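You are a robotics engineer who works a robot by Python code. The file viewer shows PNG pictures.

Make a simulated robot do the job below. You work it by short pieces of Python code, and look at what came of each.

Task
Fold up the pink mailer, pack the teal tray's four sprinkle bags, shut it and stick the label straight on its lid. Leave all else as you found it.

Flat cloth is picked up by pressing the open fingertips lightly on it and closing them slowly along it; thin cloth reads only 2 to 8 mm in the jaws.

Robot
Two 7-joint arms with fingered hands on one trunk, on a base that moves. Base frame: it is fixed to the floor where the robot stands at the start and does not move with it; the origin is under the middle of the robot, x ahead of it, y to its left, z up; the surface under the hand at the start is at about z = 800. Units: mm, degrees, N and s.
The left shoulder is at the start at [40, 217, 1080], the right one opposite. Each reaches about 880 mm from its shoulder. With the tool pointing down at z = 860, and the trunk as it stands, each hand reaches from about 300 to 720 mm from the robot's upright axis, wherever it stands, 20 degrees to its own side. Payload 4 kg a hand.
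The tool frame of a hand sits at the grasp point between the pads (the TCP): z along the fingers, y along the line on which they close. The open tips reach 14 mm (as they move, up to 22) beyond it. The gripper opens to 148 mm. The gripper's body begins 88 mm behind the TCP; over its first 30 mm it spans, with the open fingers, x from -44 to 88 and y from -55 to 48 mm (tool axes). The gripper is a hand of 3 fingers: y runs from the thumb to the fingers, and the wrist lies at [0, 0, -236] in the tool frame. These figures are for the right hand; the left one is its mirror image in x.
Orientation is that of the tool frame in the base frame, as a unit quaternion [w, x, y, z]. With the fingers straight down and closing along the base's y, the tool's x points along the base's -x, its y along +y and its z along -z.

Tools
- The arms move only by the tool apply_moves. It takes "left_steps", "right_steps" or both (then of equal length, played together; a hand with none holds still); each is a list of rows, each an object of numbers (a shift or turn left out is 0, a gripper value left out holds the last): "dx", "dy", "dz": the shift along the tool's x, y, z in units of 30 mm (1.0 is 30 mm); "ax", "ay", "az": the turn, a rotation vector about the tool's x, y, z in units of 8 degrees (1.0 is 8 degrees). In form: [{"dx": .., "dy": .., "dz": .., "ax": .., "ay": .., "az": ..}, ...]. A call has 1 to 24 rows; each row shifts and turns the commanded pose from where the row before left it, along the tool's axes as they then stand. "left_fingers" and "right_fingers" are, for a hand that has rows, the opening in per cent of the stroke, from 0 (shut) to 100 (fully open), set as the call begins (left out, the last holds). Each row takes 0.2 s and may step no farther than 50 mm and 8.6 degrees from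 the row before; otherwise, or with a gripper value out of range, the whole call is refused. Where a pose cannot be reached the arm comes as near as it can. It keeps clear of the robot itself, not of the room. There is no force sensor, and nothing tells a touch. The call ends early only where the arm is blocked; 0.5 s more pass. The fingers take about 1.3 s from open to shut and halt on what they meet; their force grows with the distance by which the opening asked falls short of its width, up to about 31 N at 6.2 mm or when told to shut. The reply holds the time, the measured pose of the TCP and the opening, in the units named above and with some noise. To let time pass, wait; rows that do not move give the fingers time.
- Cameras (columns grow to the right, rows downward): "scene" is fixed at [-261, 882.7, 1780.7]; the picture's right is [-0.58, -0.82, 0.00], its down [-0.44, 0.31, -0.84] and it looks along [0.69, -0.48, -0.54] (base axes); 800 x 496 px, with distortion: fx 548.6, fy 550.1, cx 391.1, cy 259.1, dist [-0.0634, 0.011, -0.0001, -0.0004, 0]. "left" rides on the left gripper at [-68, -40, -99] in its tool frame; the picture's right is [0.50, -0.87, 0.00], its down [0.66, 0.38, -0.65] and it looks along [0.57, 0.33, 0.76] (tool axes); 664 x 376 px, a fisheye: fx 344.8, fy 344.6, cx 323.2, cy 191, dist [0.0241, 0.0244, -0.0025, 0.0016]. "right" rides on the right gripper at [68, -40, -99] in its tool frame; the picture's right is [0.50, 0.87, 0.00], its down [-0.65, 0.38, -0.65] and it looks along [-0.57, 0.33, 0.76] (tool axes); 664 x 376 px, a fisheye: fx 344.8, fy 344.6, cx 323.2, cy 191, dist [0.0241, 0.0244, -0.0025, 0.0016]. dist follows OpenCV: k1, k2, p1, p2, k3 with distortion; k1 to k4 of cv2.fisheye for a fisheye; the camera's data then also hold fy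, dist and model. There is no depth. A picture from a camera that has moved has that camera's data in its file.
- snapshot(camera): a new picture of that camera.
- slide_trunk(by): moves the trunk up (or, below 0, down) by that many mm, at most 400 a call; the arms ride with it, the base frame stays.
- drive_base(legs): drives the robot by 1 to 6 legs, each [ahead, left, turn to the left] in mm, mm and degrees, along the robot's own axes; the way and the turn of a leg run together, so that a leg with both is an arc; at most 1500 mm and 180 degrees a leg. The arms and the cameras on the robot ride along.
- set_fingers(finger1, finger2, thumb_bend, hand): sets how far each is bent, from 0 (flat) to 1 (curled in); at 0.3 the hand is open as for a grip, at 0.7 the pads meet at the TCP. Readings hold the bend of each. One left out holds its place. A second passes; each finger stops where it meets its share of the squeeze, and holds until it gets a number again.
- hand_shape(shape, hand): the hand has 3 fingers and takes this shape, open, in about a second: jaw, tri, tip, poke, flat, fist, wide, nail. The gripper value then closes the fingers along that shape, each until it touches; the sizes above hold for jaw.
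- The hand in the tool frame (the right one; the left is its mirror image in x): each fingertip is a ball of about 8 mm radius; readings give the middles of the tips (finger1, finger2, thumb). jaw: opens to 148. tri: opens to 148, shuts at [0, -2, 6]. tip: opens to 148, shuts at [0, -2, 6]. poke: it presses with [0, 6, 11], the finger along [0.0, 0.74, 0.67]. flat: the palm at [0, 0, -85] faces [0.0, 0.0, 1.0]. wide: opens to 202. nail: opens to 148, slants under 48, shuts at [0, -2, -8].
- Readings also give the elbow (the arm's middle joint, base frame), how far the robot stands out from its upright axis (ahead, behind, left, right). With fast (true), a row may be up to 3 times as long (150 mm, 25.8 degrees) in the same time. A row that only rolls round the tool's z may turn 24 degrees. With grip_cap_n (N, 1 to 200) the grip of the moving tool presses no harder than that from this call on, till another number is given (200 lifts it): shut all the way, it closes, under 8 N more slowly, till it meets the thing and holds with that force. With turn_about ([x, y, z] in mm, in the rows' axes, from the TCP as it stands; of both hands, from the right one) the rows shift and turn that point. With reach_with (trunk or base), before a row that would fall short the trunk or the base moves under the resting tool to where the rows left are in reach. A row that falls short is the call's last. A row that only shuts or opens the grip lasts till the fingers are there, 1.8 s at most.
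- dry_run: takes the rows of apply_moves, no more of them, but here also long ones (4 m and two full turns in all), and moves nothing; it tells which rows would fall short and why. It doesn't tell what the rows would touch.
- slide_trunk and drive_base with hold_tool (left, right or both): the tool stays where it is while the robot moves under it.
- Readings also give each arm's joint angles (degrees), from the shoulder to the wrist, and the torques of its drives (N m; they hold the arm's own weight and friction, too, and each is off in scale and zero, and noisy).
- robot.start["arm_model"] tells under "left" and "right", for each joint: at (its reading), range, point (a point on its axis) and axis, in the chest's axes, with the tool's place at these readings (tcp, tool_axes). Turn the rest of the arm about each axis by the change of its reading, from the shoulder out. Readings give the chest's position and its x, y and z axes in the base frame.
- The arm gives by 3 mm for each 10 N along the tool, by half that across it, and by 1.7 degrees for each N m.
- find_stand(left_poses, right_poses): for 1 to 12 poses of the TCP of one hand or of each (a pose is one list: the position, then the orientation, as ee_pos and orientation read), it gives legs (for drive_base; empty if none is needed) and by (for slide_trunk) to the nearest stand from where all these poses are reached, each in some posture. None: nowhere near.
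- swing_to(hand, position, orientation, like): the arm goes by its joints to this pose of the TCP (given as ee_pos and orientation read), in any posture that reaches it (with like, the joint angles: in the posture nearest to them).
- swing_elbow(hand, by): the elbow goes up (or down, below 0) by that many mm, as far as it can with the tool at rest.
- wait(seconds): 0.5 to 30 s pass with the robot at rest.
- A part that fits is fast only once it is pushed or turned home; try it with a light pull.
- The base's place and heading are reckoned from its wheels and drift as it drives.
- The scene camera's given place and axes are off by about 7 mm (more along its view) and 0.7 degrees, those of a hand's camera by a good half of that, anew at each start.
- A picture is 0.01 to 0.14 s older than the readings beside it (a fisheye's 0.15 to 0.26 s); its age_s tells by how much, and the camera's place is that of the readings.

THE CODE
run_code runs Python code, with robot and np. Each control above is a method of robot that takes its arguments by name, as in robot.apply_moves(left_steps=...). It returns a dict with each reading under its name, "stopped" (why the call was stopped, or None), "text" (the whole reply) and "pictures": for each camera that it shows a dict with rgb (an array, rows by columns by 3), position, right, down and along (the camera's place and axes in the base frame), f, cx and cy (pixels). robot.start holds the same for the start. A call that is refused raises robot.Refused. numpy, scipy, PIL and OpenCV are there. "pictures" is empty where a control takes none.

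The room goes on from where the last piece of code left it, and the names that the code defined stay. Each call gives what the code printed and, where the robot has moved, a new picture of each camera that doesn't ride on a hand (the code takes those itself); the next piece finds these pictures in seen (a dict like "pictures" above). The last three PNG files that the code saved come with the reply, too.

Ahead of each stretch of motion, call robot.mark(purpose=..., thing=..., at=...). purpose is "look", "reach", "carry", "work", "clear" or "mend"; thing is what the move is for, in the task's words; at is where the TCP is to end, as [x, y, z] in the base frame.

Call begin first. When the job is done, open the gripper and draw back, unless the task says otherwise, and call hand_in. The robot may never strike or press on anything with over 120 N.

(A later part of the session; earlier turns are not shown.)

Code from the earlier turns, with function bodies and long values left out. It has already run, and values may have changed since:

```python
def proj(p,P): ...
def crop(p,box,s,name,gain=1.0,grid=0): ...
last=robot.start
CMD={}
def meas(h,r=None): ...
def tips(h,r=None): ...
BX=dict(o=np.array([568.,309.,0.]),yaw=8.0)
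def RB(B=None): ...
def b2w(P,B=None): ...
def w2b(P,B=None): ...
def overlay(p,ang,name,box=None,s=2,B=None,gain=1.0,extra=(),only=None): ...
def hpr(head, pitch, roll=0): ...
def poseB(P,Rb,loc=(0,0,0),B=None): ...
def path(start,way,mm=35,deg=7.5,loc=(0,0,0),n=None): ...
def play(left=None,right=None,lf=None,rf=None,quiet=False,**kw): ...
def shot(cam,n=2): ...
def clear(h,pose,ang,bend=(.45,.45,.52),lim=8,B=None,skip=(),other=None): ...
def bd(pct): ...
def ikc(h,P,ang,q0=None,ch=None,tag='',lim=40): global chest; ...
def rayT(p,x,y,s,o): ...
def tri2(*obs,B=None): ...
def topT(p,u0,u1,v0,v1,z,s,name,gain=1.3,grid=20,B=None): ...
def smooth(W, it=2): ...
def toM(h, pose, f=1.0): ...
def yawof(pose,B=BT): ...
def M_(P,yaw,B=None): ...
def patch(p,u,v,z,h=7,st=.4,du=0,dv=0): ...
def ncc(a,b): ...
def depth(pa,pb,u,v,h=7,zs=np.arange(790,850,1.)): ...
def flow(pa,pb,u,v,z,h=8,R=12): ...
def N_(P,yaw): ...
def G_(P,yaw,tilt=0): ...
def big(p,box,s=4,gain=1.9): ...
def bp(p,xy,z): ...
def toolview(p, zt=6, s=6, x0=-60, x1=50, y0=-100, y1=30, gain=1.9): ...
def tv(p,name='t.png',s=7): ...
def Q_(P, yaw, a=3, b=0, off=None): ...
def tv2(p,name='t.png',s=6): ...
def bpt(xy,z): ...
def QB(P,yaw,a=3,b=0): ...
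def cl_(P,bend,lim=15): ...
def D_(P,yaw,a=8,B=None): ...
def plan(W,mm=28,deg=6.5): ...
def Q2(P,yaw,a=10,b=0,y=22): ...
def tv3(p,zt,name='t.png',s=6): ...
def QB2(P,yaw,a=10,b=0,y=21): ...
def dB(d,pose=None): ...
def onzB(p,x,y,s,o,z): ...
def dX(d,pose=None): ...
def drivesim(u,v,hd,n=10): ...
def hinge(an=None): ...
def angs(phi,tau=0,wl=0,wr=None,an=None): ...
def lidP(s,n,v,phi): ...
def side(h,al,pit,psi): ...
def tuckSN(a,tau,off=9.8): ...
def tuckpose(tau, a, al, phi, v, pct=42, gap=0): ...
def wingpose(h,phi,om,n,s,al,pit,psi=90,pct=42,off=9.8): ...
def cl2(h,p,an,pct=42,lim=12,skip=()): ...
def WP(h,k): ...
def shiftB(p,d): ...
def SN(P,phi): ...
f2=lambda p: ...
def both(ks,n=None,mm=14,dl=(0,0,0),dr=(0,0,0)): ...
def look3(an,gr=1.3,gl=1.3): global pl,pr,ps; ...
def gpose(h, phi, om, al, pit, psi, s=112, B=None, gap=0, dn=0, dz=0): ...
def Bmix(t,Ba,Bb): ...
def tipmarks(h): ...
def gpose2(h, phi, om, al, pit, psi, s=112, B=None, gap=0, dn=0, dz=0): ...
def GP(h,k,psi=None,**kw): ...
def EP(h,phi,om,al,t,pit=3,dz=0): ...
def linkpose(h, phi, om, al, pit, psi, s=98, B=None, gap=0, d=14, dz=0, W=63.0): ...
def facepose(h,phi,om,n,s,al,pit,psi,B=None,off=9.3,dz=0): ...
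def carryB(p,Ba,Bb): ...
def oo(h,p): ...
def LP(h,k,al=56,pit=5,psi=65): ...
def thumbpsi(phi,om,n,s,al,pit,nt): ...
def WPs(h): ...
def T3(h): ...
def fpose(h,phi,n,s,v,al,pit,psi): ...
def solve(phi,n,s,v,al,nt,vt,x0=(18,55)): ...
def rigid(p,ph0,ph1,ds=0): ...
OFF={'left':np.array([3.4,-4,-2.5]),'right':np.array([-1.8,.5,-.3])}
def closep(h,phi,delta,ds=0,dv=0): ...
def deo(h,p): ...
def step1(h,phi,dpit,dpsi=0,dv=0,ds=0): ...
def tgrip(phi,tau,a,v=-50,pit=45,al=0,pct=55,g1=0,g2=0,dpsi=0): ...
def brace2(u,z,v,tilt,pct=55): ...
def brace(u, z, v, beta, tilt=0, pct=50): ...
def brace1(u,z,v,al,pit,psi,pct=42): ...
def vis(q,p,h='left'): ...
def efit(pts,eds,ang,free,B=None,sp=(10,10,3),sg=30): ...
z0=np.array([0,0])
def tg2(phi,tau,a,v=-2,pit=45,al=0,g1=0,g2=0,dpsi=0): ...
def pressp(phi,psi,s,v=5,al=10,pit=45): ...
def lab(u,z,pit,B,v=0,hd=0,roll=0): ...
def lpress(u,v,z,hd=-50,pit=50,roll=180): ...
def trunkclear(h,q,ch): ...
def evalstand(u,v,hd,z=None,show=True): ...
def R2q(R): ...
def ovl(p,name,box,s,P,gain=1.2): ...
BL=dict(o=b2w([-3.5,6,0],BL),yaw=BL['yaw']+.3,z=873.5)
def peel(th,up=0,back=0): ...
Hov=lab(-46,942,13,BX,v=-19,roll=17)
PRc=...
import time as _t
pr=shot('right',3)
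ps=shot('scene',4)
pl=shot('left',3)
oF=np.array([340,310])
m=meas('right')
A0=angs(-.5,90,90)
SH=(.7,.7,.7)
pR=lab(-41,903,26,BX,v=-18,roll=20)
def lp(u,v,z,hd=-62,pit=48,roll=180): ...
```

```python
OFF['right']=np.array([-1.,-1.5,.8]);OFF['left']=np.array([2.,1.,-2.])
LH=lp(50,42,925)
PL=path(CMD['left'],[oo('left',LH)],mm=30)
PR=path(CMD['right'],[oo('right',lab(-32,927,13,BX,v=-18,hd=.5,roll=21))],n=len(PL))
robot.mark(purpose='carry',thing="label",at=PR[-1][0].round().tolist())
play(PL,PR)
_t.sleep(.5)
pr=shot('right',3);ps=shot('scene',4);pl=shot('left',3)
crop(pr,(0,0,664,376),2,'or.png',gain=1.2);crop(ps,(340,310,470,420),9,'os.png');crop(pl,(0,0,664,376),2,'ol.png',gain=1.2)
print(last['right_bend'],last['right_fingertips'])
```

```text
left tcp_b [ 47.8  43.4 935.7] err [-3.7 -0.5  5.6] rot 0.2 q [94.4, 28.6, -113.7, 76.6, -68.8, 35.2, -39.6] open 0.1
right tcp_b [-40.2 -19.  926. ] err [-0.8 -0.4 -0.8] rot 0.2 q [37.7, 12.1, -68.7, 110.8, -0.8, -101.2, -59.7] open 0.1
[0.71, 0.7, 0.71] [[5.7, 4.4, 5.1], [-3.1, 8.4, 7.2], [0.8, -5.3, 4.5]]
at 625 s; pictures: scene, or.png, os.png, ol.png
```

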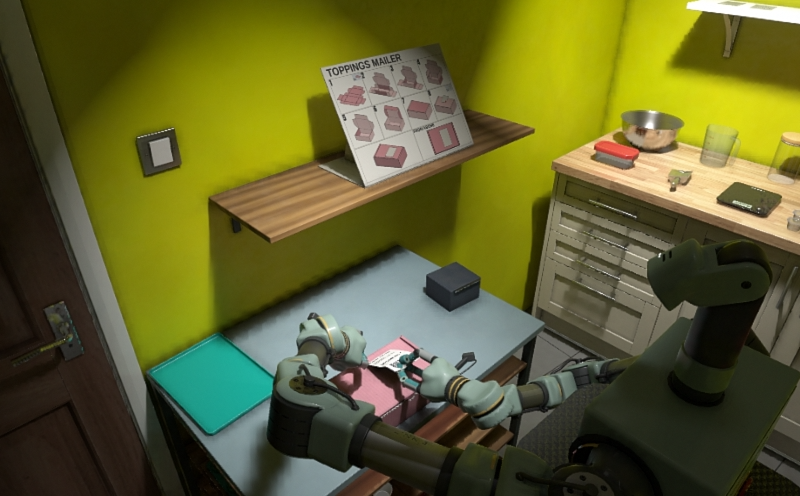

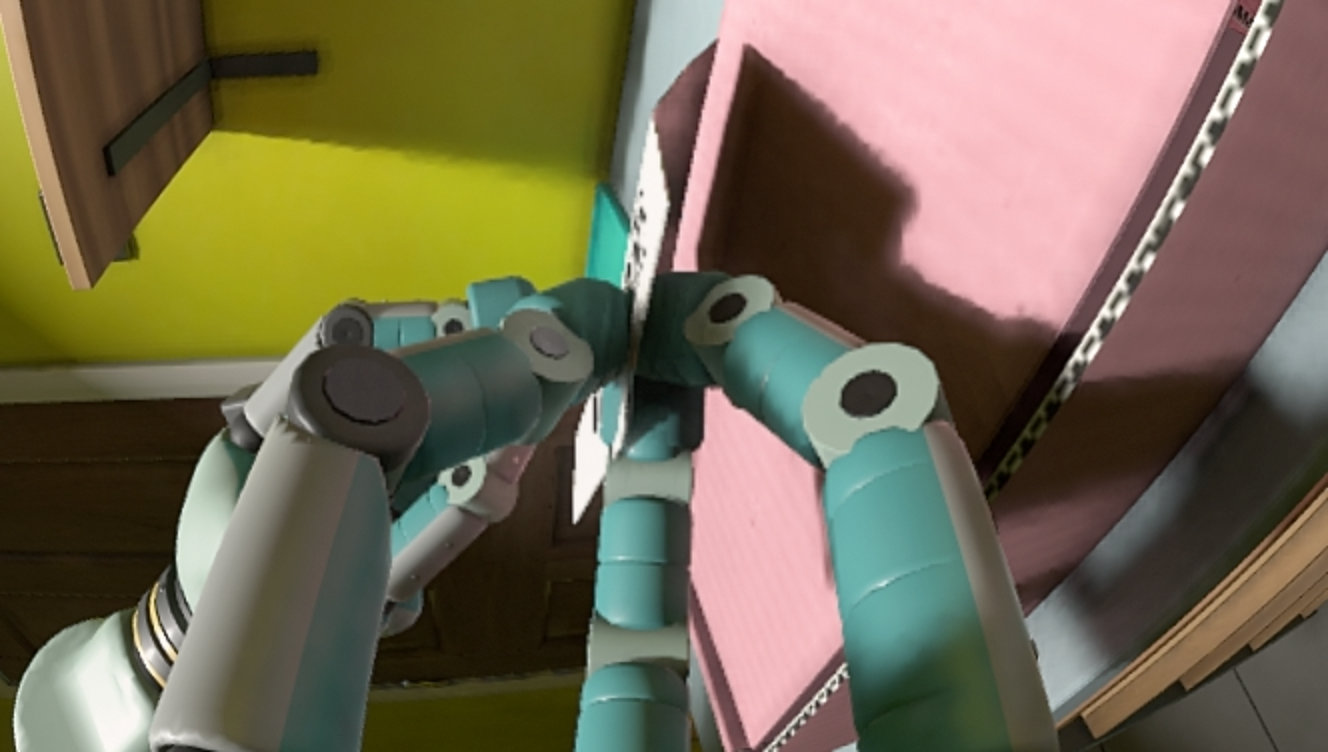

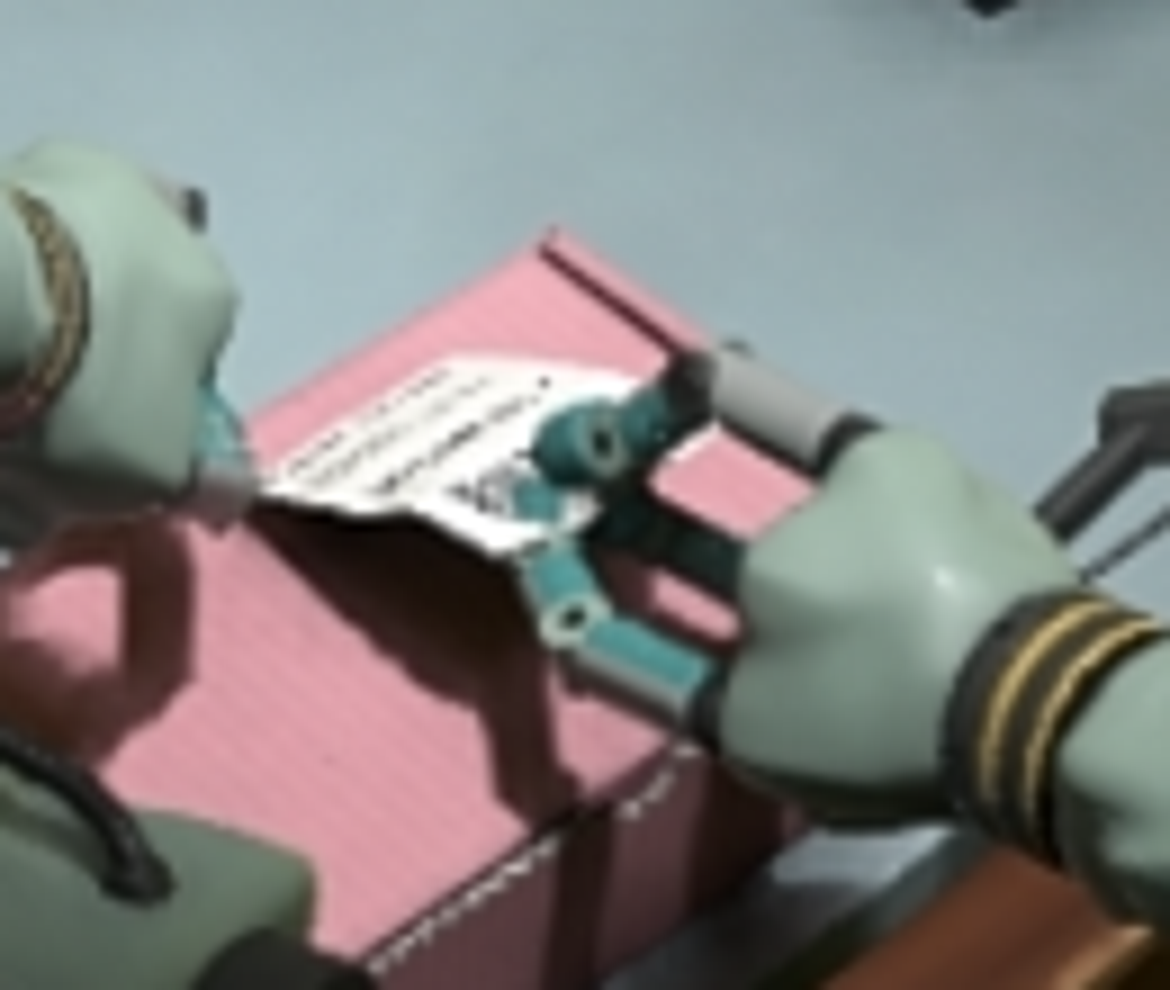

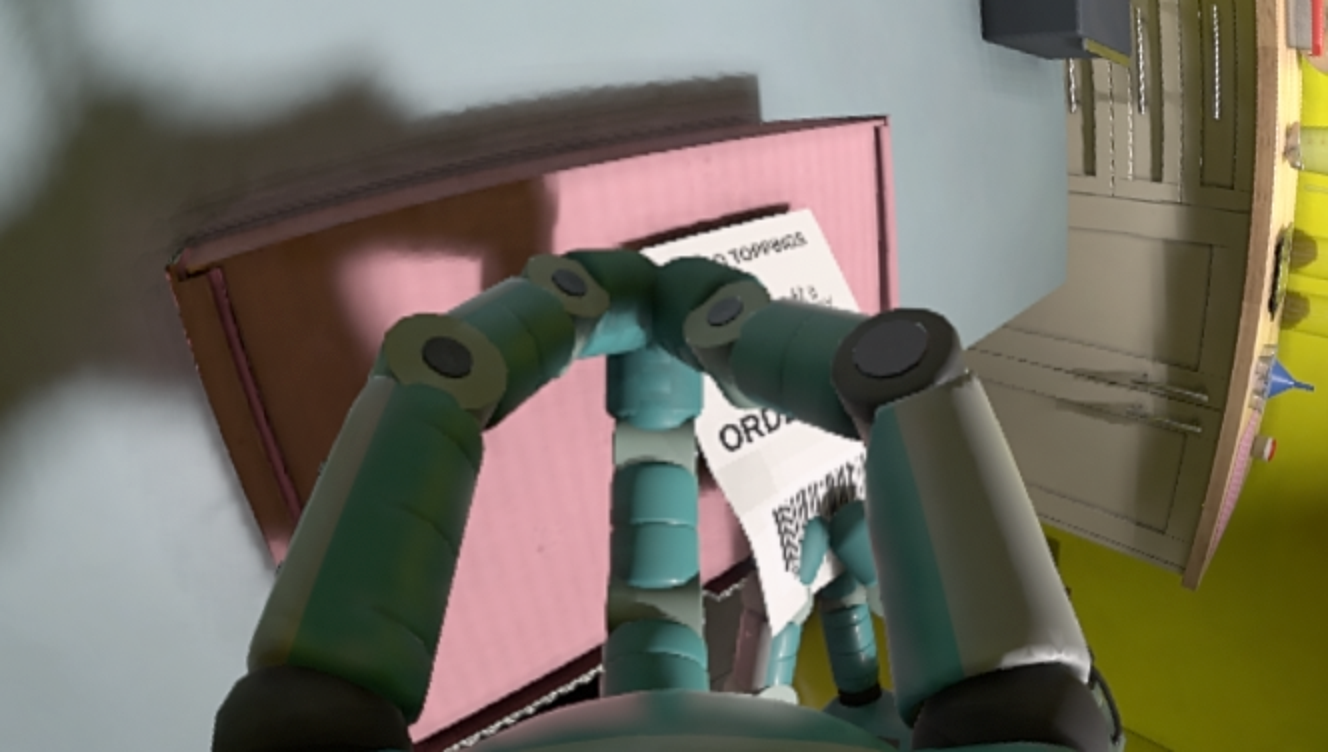

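```python
for nm,obs in [('fr',[(pr,716,40,2,z0),(pl,807,209,2,z0)]),('fr',[(pr,716,40,2,z0),(ps,450,353,9,oF)]),('nl',[(pr,573,523,2,z0),(pl,773,637,2,z0)]),('nl',[(pr,573,523,2,z0),(ps,494,556,9,oF)]),('shfr',[(pr,746,43,2,z0),(pl,788,204,2,z0)]),('boxBR',[(pl,887,117,2,z0),(ps,553,226,9,oF)])]:
    print(nm,tri2(*obs,B=BX))
def planeN(p,a,b,s,o):
    c,d1=rayT(p,*a,s,o);_,d2=rayT(p,*b,s,o);n=np.cross(d1,d2);return n/np.linalg.norm(n),c
n1,_=planeN(pr,(716,40),(675,268),2,z0);n2,_=planeN(pl,(807,209),(640,250),2,z0);n3,_=planeN(ps,(450,353),(258,495),9,oF)
for a,b in ((n1,n2),(n2,n3),(n1,n3)):
    d=np.cross(a,b)@RB();d/=d[1];print('far edge dir per v',d.round(3),np.linalg.norm(np.cross(a,b)).round(2))
topT(pl,-110,110,-150,150,876,4,'c3.png',gain=1.1,B=BX);topT(pr,-110,110,-150,150,876,4,'c2.png',gain=1.3,B=BX);
```

```text
fr (array([ 56.1, -56.3, 886.5]), [0.0, 0.0])
fr (array([ 51.6, -57.2, 888. ]), [0.2, 0.2])
nl (array([-47.6,  17.2, 933.1]), [1.1, 1.1])
nl (array([-47.8,  18.1, 933.8]), [0.4, 0.4])
shfr (array([ 57.2, -56.8, 877.1]), [0.3, 0.3])
boxBR (array([  82.7, -124. ,  873.9]), [0.0, 0.0])
far edge dir per v [-0.  1. -0.] 0.99
far edge dir per v [-0.   1.  -0.1] 0.76
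far edge dir per v [-0.1  1.  -0. ] 0.54
at 625 s; pictures: c3.png, c2.png
```

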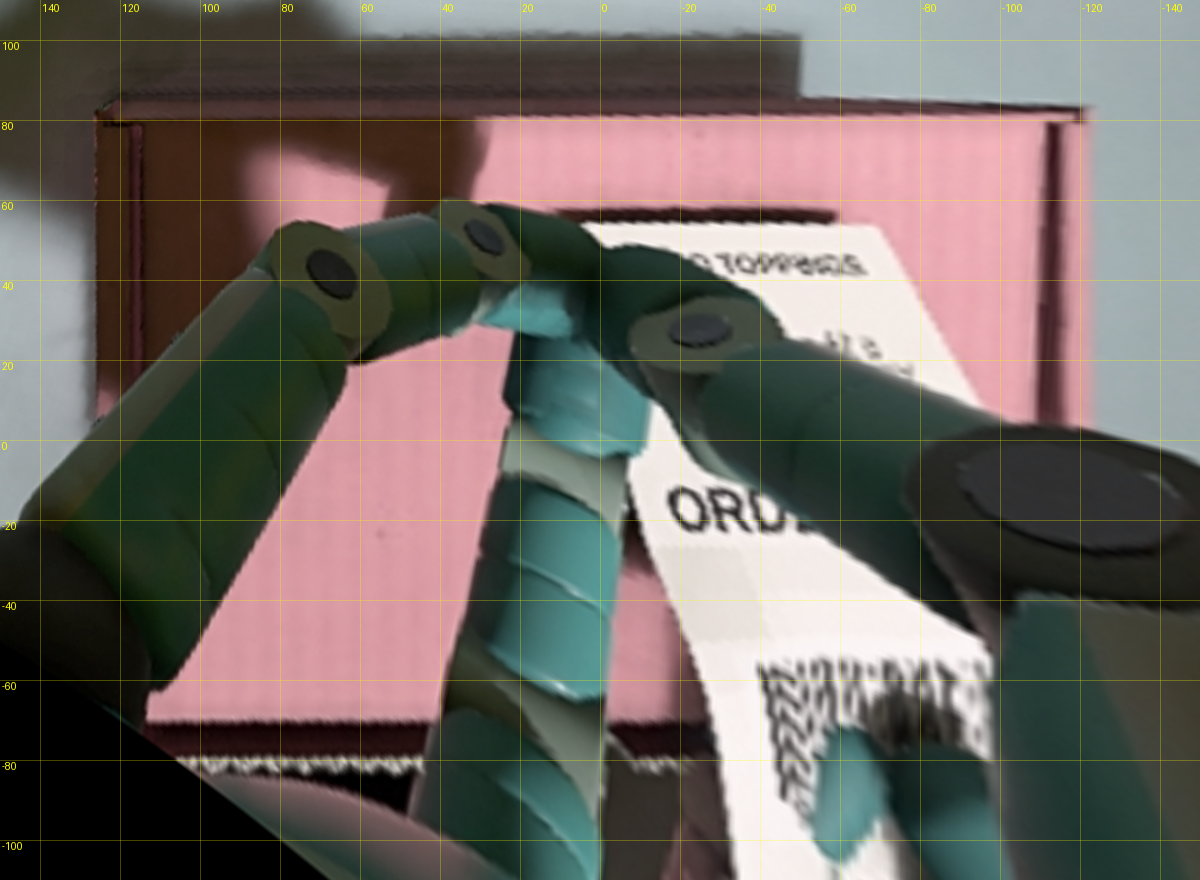

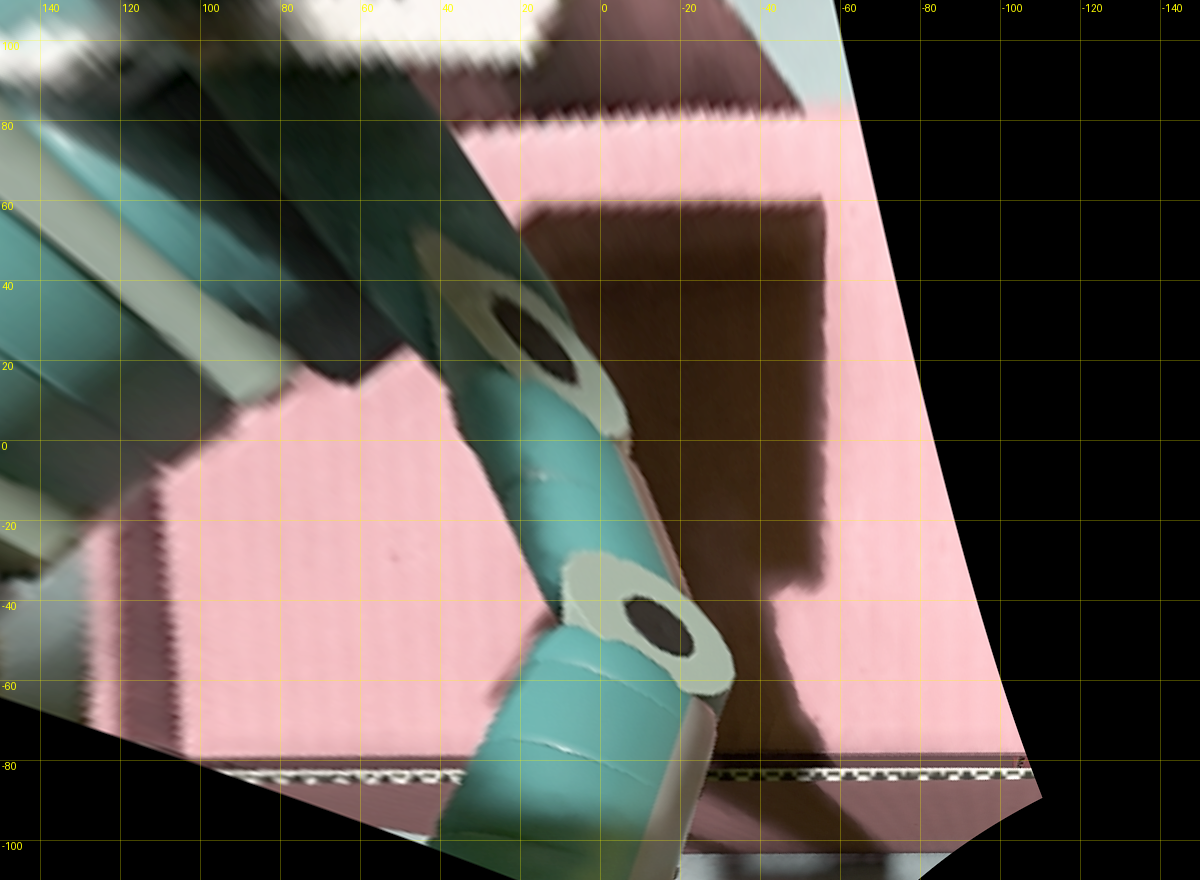

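```python
OFF['right']=np.array([-.3,-1.2,1.])
PR=[oo('right',lab(u,z,pit,BX,v=-18.5,hd=.5,roll=ro)) for u,z,pit,ro in [(-32.5,921,13,21),(-32,915.5,13,21),(-33.5,911,17,20.5),(-35.5,907,21.5,20),(-37,903.5,26,19.5)]]
robot.mark(purpose='carry',thing="label",at=PR[-1][0].round().tolist())
play(None,PR)
pr=shot('right',3);ps=shot('scene',4);pl=shot('left',3)
crop(pr,(0,0,664,376),2,'or.png',gain=1.2);crop(ps,(340,310,470,420),9,'os.png');crop(pl,(200,50,530,376),3.5,'ol.png',gain=1.1)
print(last['right_bend'],last['right_fingertips'],w2b(tips('right')).round(1))
```

```text
right tcp_b [-44.8 -20.1 904.5] err [-1.  -1.2 -0.4] rot 0.4 q [36.6, 9.6, -61.5, 111.6, 15.4, -108.3, -66.4] open 0.1
[0.71, 0.7, 0.71] [[5.7, 4.4, 5.1], [-3.1, 8.4, 7.2], [0.8, -5.3, 4.5]] [[-42.8 -24.  896.8]
 [-41.4 -14.3 895.1]
 [-38.6 -22.5 906.8]]
at 627 s; pictures: scene, or.png, os.png, ol.png
```

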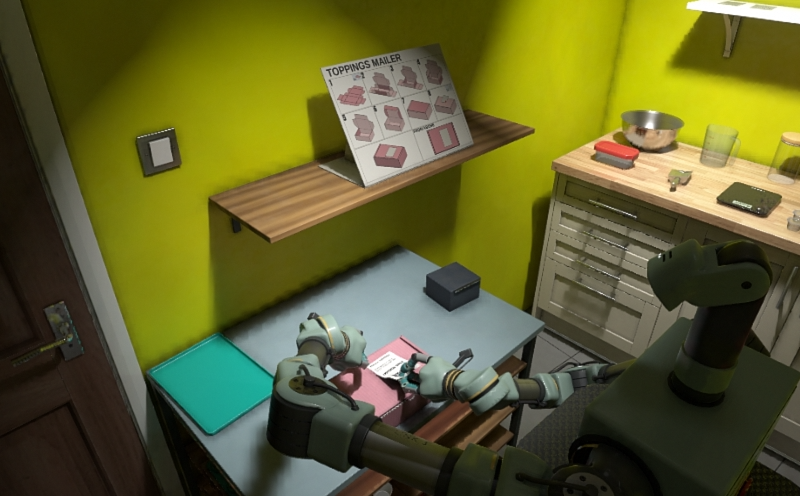

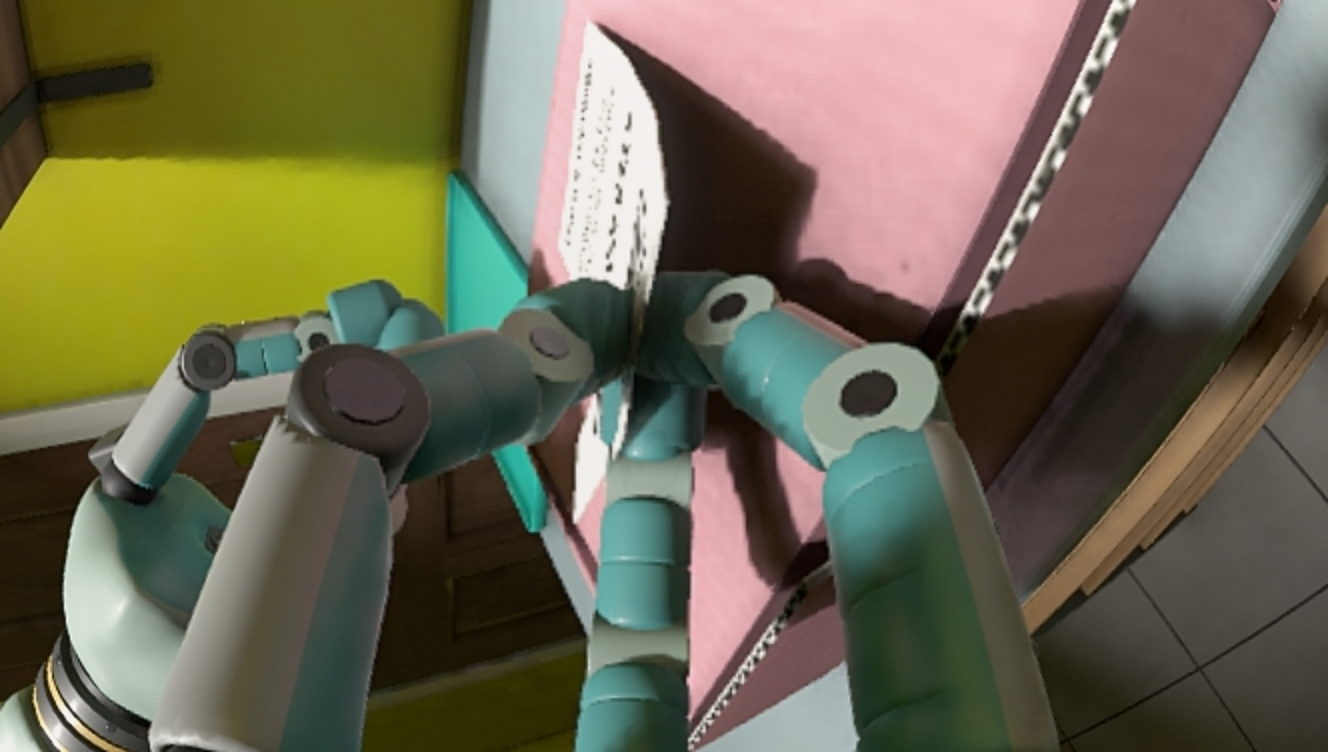

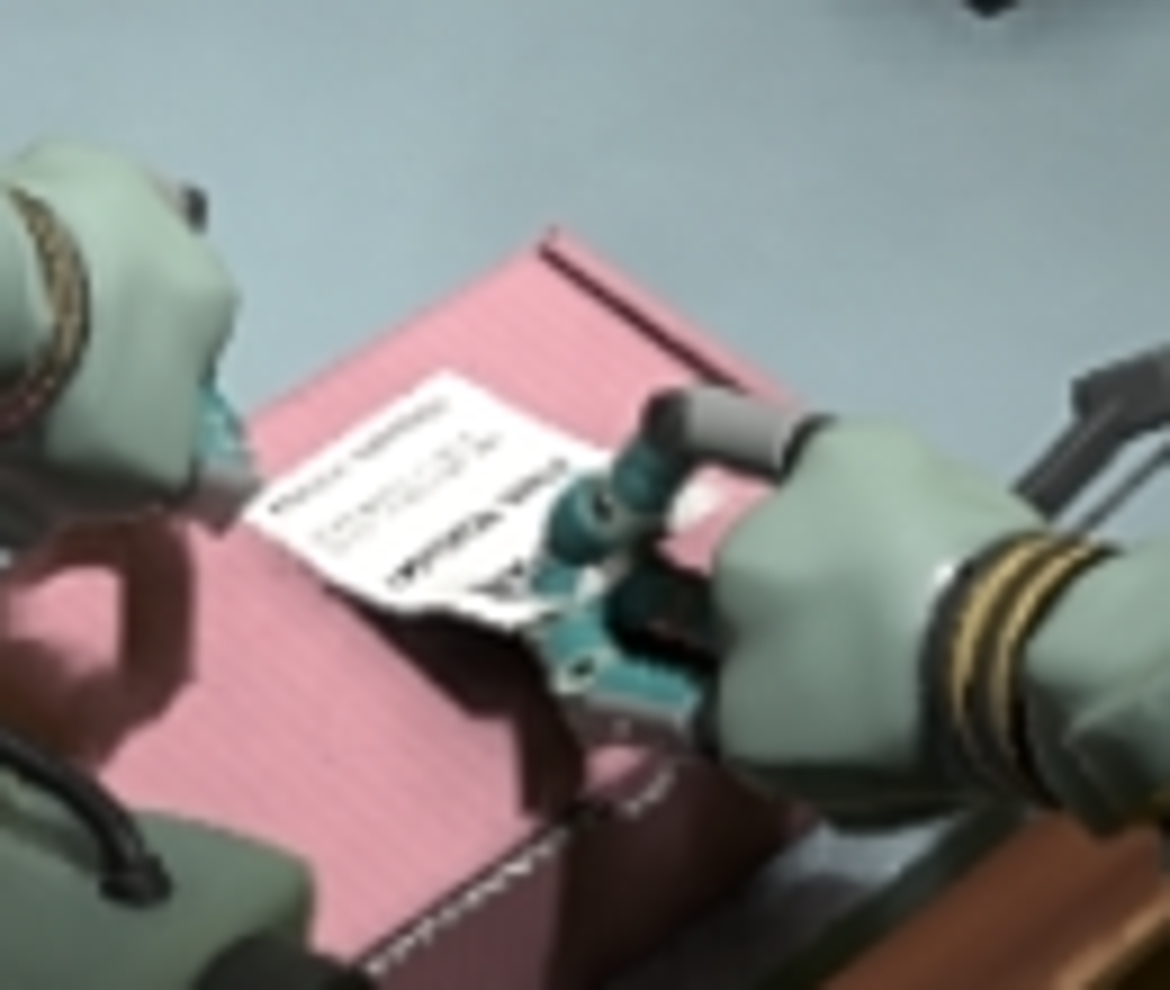

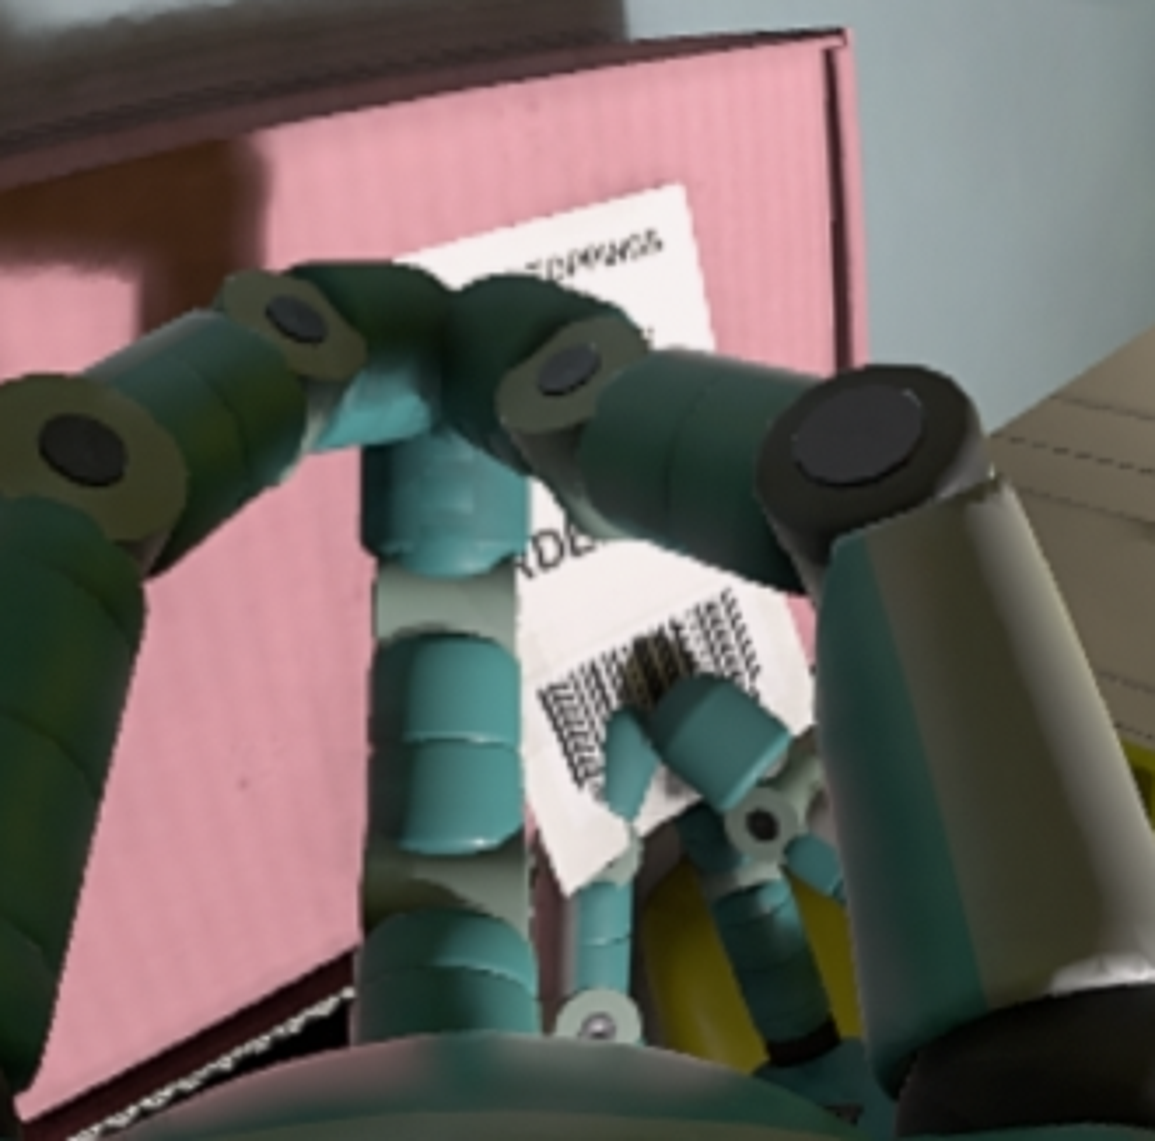

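```python
topT(pl,-70,95,-100,60,876,6,'c3.png',gain=1.0,B=BX,grid=10);topT(ps,-70,95,-100,60,876,6,'c1.png',gain=1.0,B=BX,grid=10);topT(pr,-70,95,-100,60,876,6,'c2.png',gain=1.0,B=BX,grid=10);
```

```text
at 627 s; pictures: c3.png, c1.png, c2.png
```

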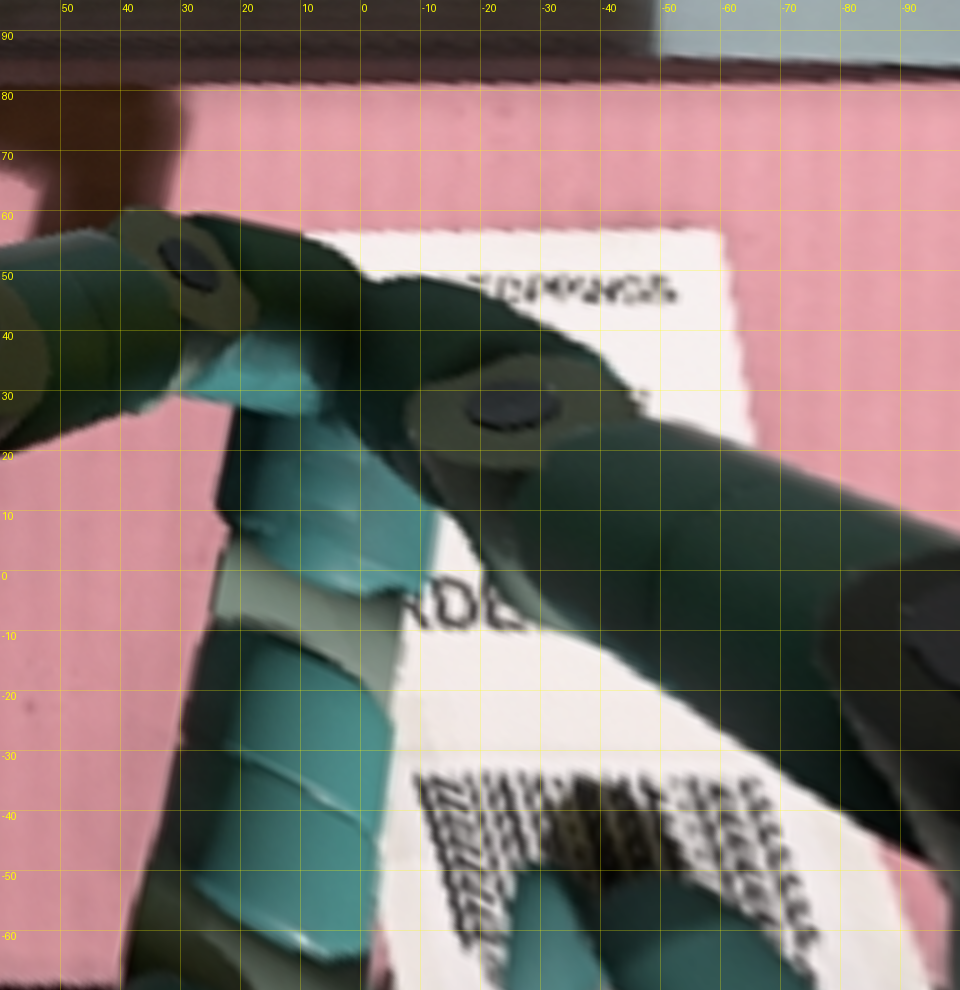

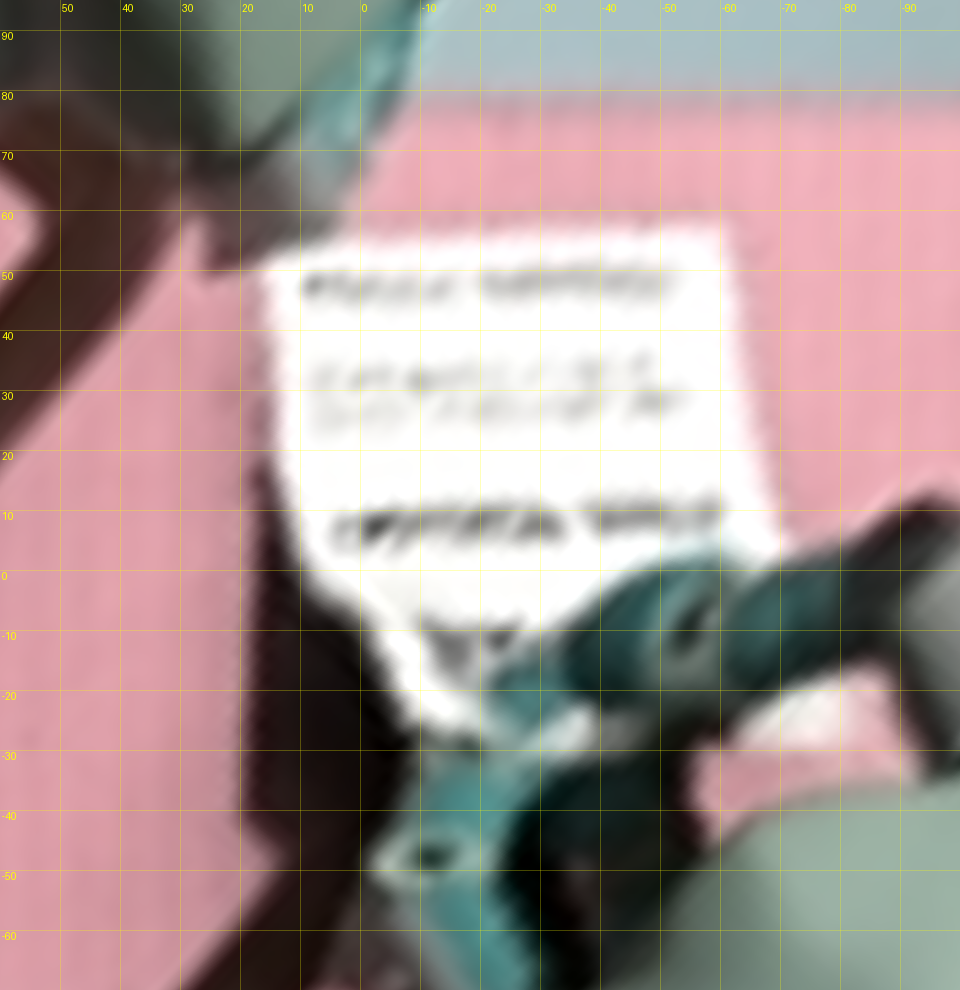

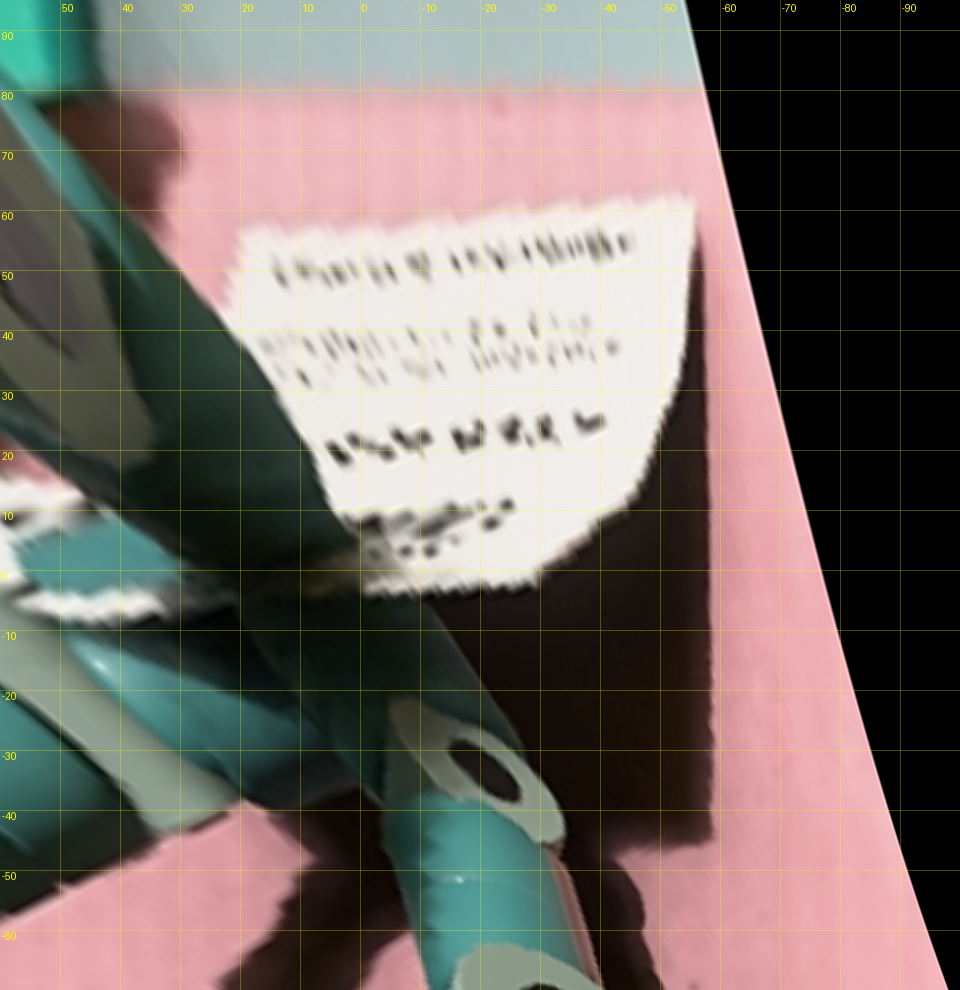

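```python
OFF['left']=np.array([3.,.5,-4.])
PL=[oo('left',p) for p in [lp(48,18,916),lp(46,-8,904),lp(44,-19,893),lp(44,-19,886),lp(44,-19,882)]]
print(clear('left',lp(44,-19,882),A0,SH,lim=25,other=meas('right')+(SH,)))
robot.mark(purpose='work',thing="label",at=PL[-1][0].round().tolist())
play(PL,None)
pr=shot('right',3);ps=shot('scene',4);pl=shot('left',3)
crop(pr,(0,0,664,376),2,'or.png',gain=1.2);crop(ps,(340,310,470,420),9,'os.png');crop(pl,(0,0,664,376),2,'ol.png',gain=1.1)
print(w2b(tips('left')).round(1),last['left_fingertips'],last['left_joint torques'])
```

```text
{'f11~back': 18, 'f12~back': 17, 'f1T~back': 20, 'f11~lid': 9, 'f12~lid': 0, 'f1T~lid': 0, 'f21~lid': 9, 'f22~lid': 1, 'f2T~lid': 0, 'th2~lid': 14, 'thT~lid': 8, 'f20~HAND': 19, 'f21~HAND': 14}
left tcp_b [ 45.7 -20.7 892.1] err [-0.8 -3.2  7. ] rot 0.5 q [90.4, 19.9, -115.9, 72.6, -71.7, 28.4, -31.1] open 0.1
[[ 51.1 -21.3 886. ]
 [ 42.6 -25.1 884.6]
 [ 49.2 -27.7 892.8]] [[-4.4, 1.9, 6.5], [4.9, 3.3, 7.1], [0.2, -6.2, 4.7]] [17.67, -0.61, 5.13, -1.6, -0.07, -0.34, -0.04]
at 629 s; pictures: scene, or.png, os.png, ol.png
```

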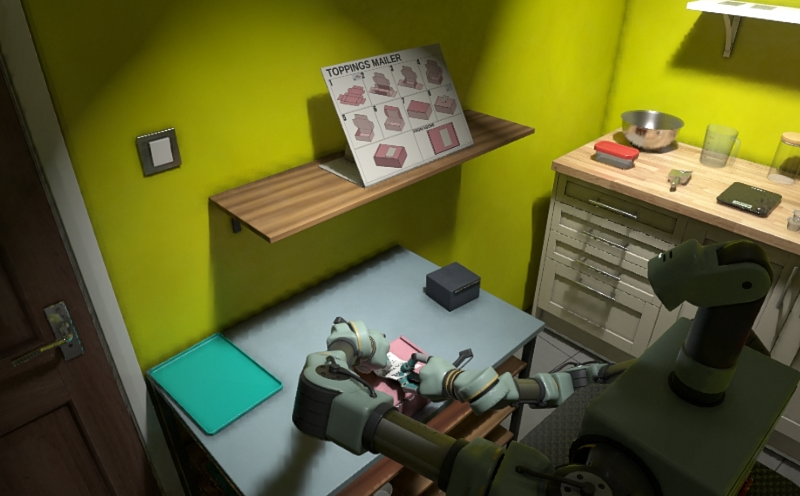

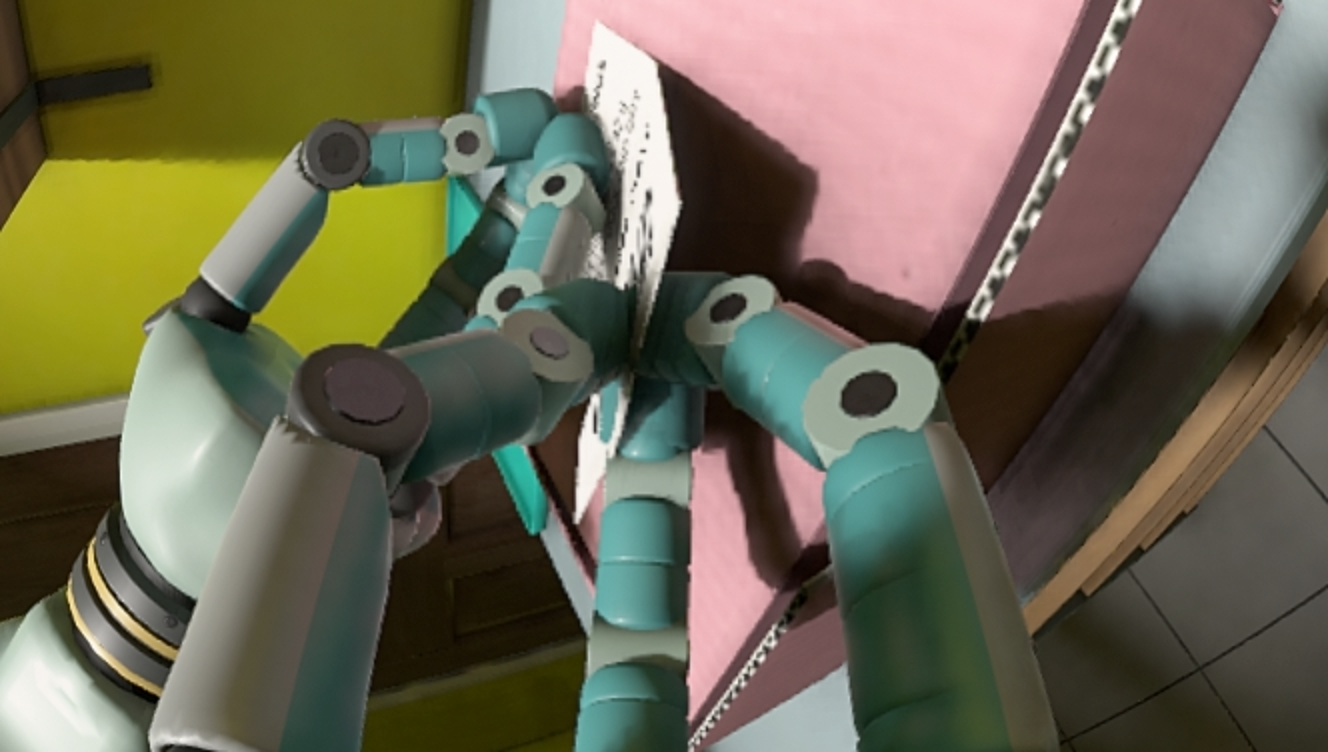

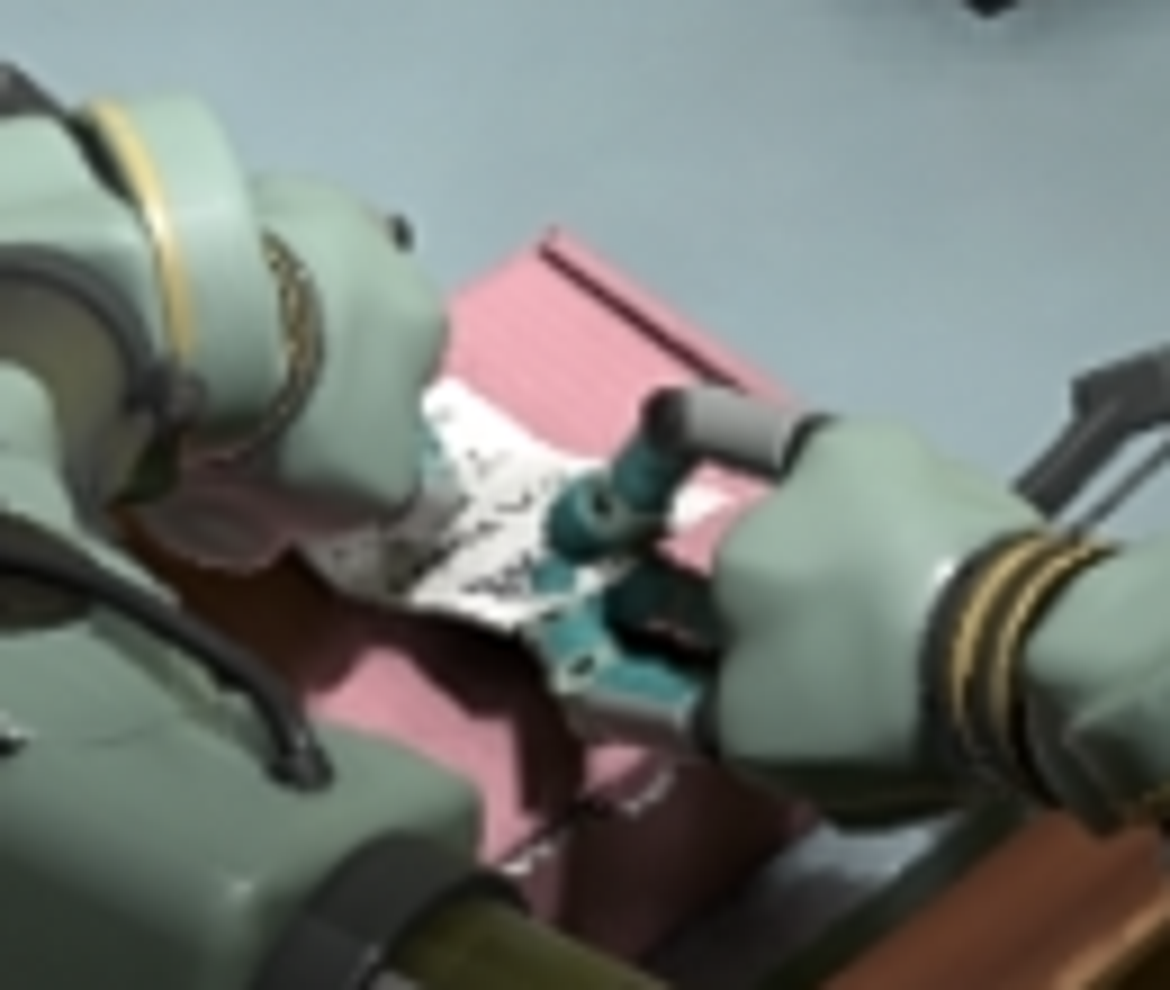

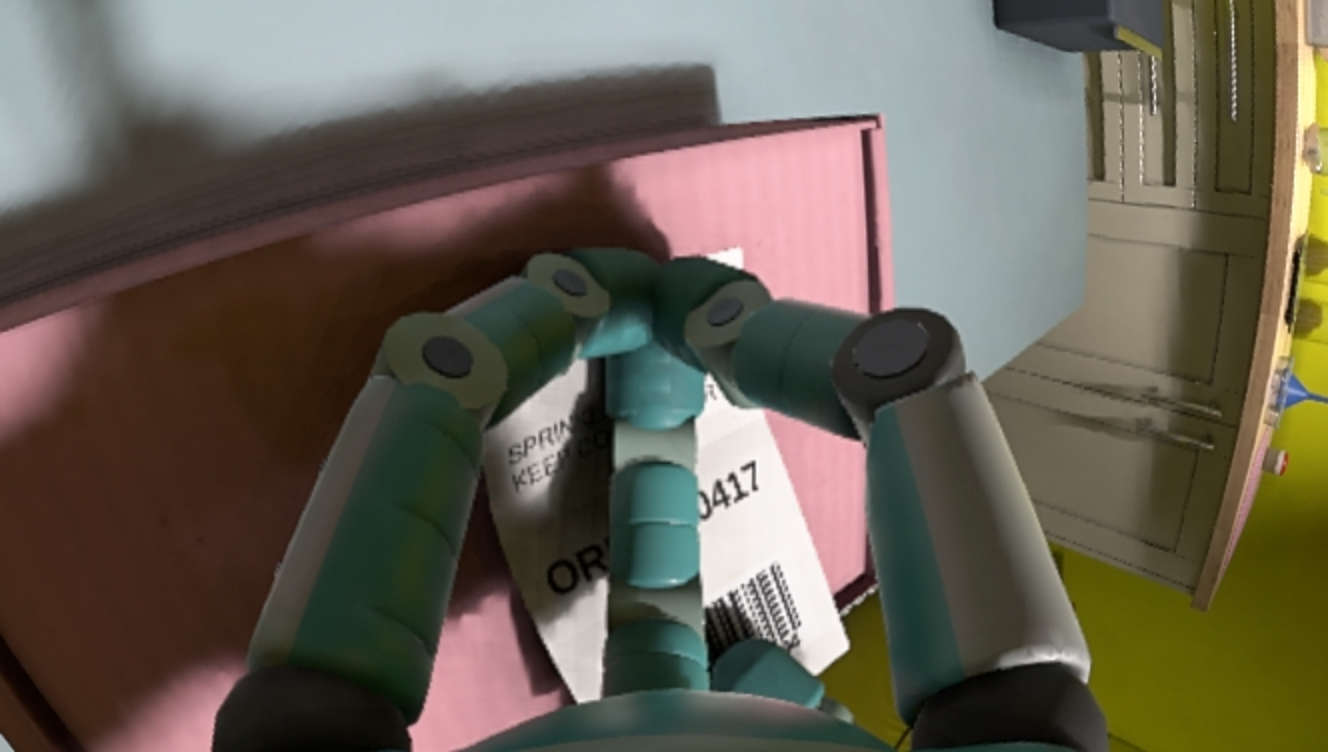

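```python
m=meas('right')
for d in (0,8,16,26,40): print(d,clear('right',shiftB(m,[-d,0,1.5]),A0,bd(16),lim=8))
robot.mark(purpose='clear',thing="label",at=shiftB(CMD['right'],[-40,0,2])[0].round().tolist())
gL=shiftB(CMD['left'],[0,0,-2]);gR=shiftB(CMD['right'],[0,0,1.5])
play([gL,gL],[gR,gR],rf=16)
pr=shot('right',3);ps=shot('scene',4);pl=shot('left',3)
crop(pr,(0,0,664,376),2,'or.png',gain=1.2);crop(ps,(340,310,470,420),9,'os.png');crop(pl,(0,0,664,376),2,'ol.png',gain=1.1)
print(w2b(tips('left')).round(1),w2b(tips('right')).round(1))
```

```text
0 {'f11~front': 3, 'f11~lid': 5, 'f12~lid': 5, 'f11~tuck': 5}
8 {'f11~front': 3, 'f12~front': 4, 'f11~lid': 6, 'f12~lid': 5, 'f11~tuck': 6, 'f12~tuck': 5}
16 {'f11~front': 7, 'f12~front': 2, 'f12~lid': 5, 'f12~tuck': 5}
26 {'f12~front': 4, 'f12~lid': 6, 'f12~tuck': 6}
40 {'f12~front': 8, 'f1T~front': 7}
left tcp_b [ 45.8 -20.2 892.1] err [-0.7 -2.7  9. ] rot 0.7 q [90.1, 19.9, -115.6, 72.2, -71.5, 28.5, -31.7] open 0.1
right tcp_b [-45.4 -18.1 906.6] err [-1.6  0.8  0.2] rot 0.4 q [36.8, 9.3, -61.5, 111.4, 15.5, -108.3, -66.4] open 23.7
[[ 51.1 -20.8 886. ]
 [ 42.7 -24.7 886.9]
 [ 49.3 -27.2 892.9]] [[-47.5 -28.1 890.6]
 [-44.1  -0.2 897.7]
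 [-34.  -24.8 920.1]]
at 631 s; pictures: scene, or.png, os.png, ol.png
```

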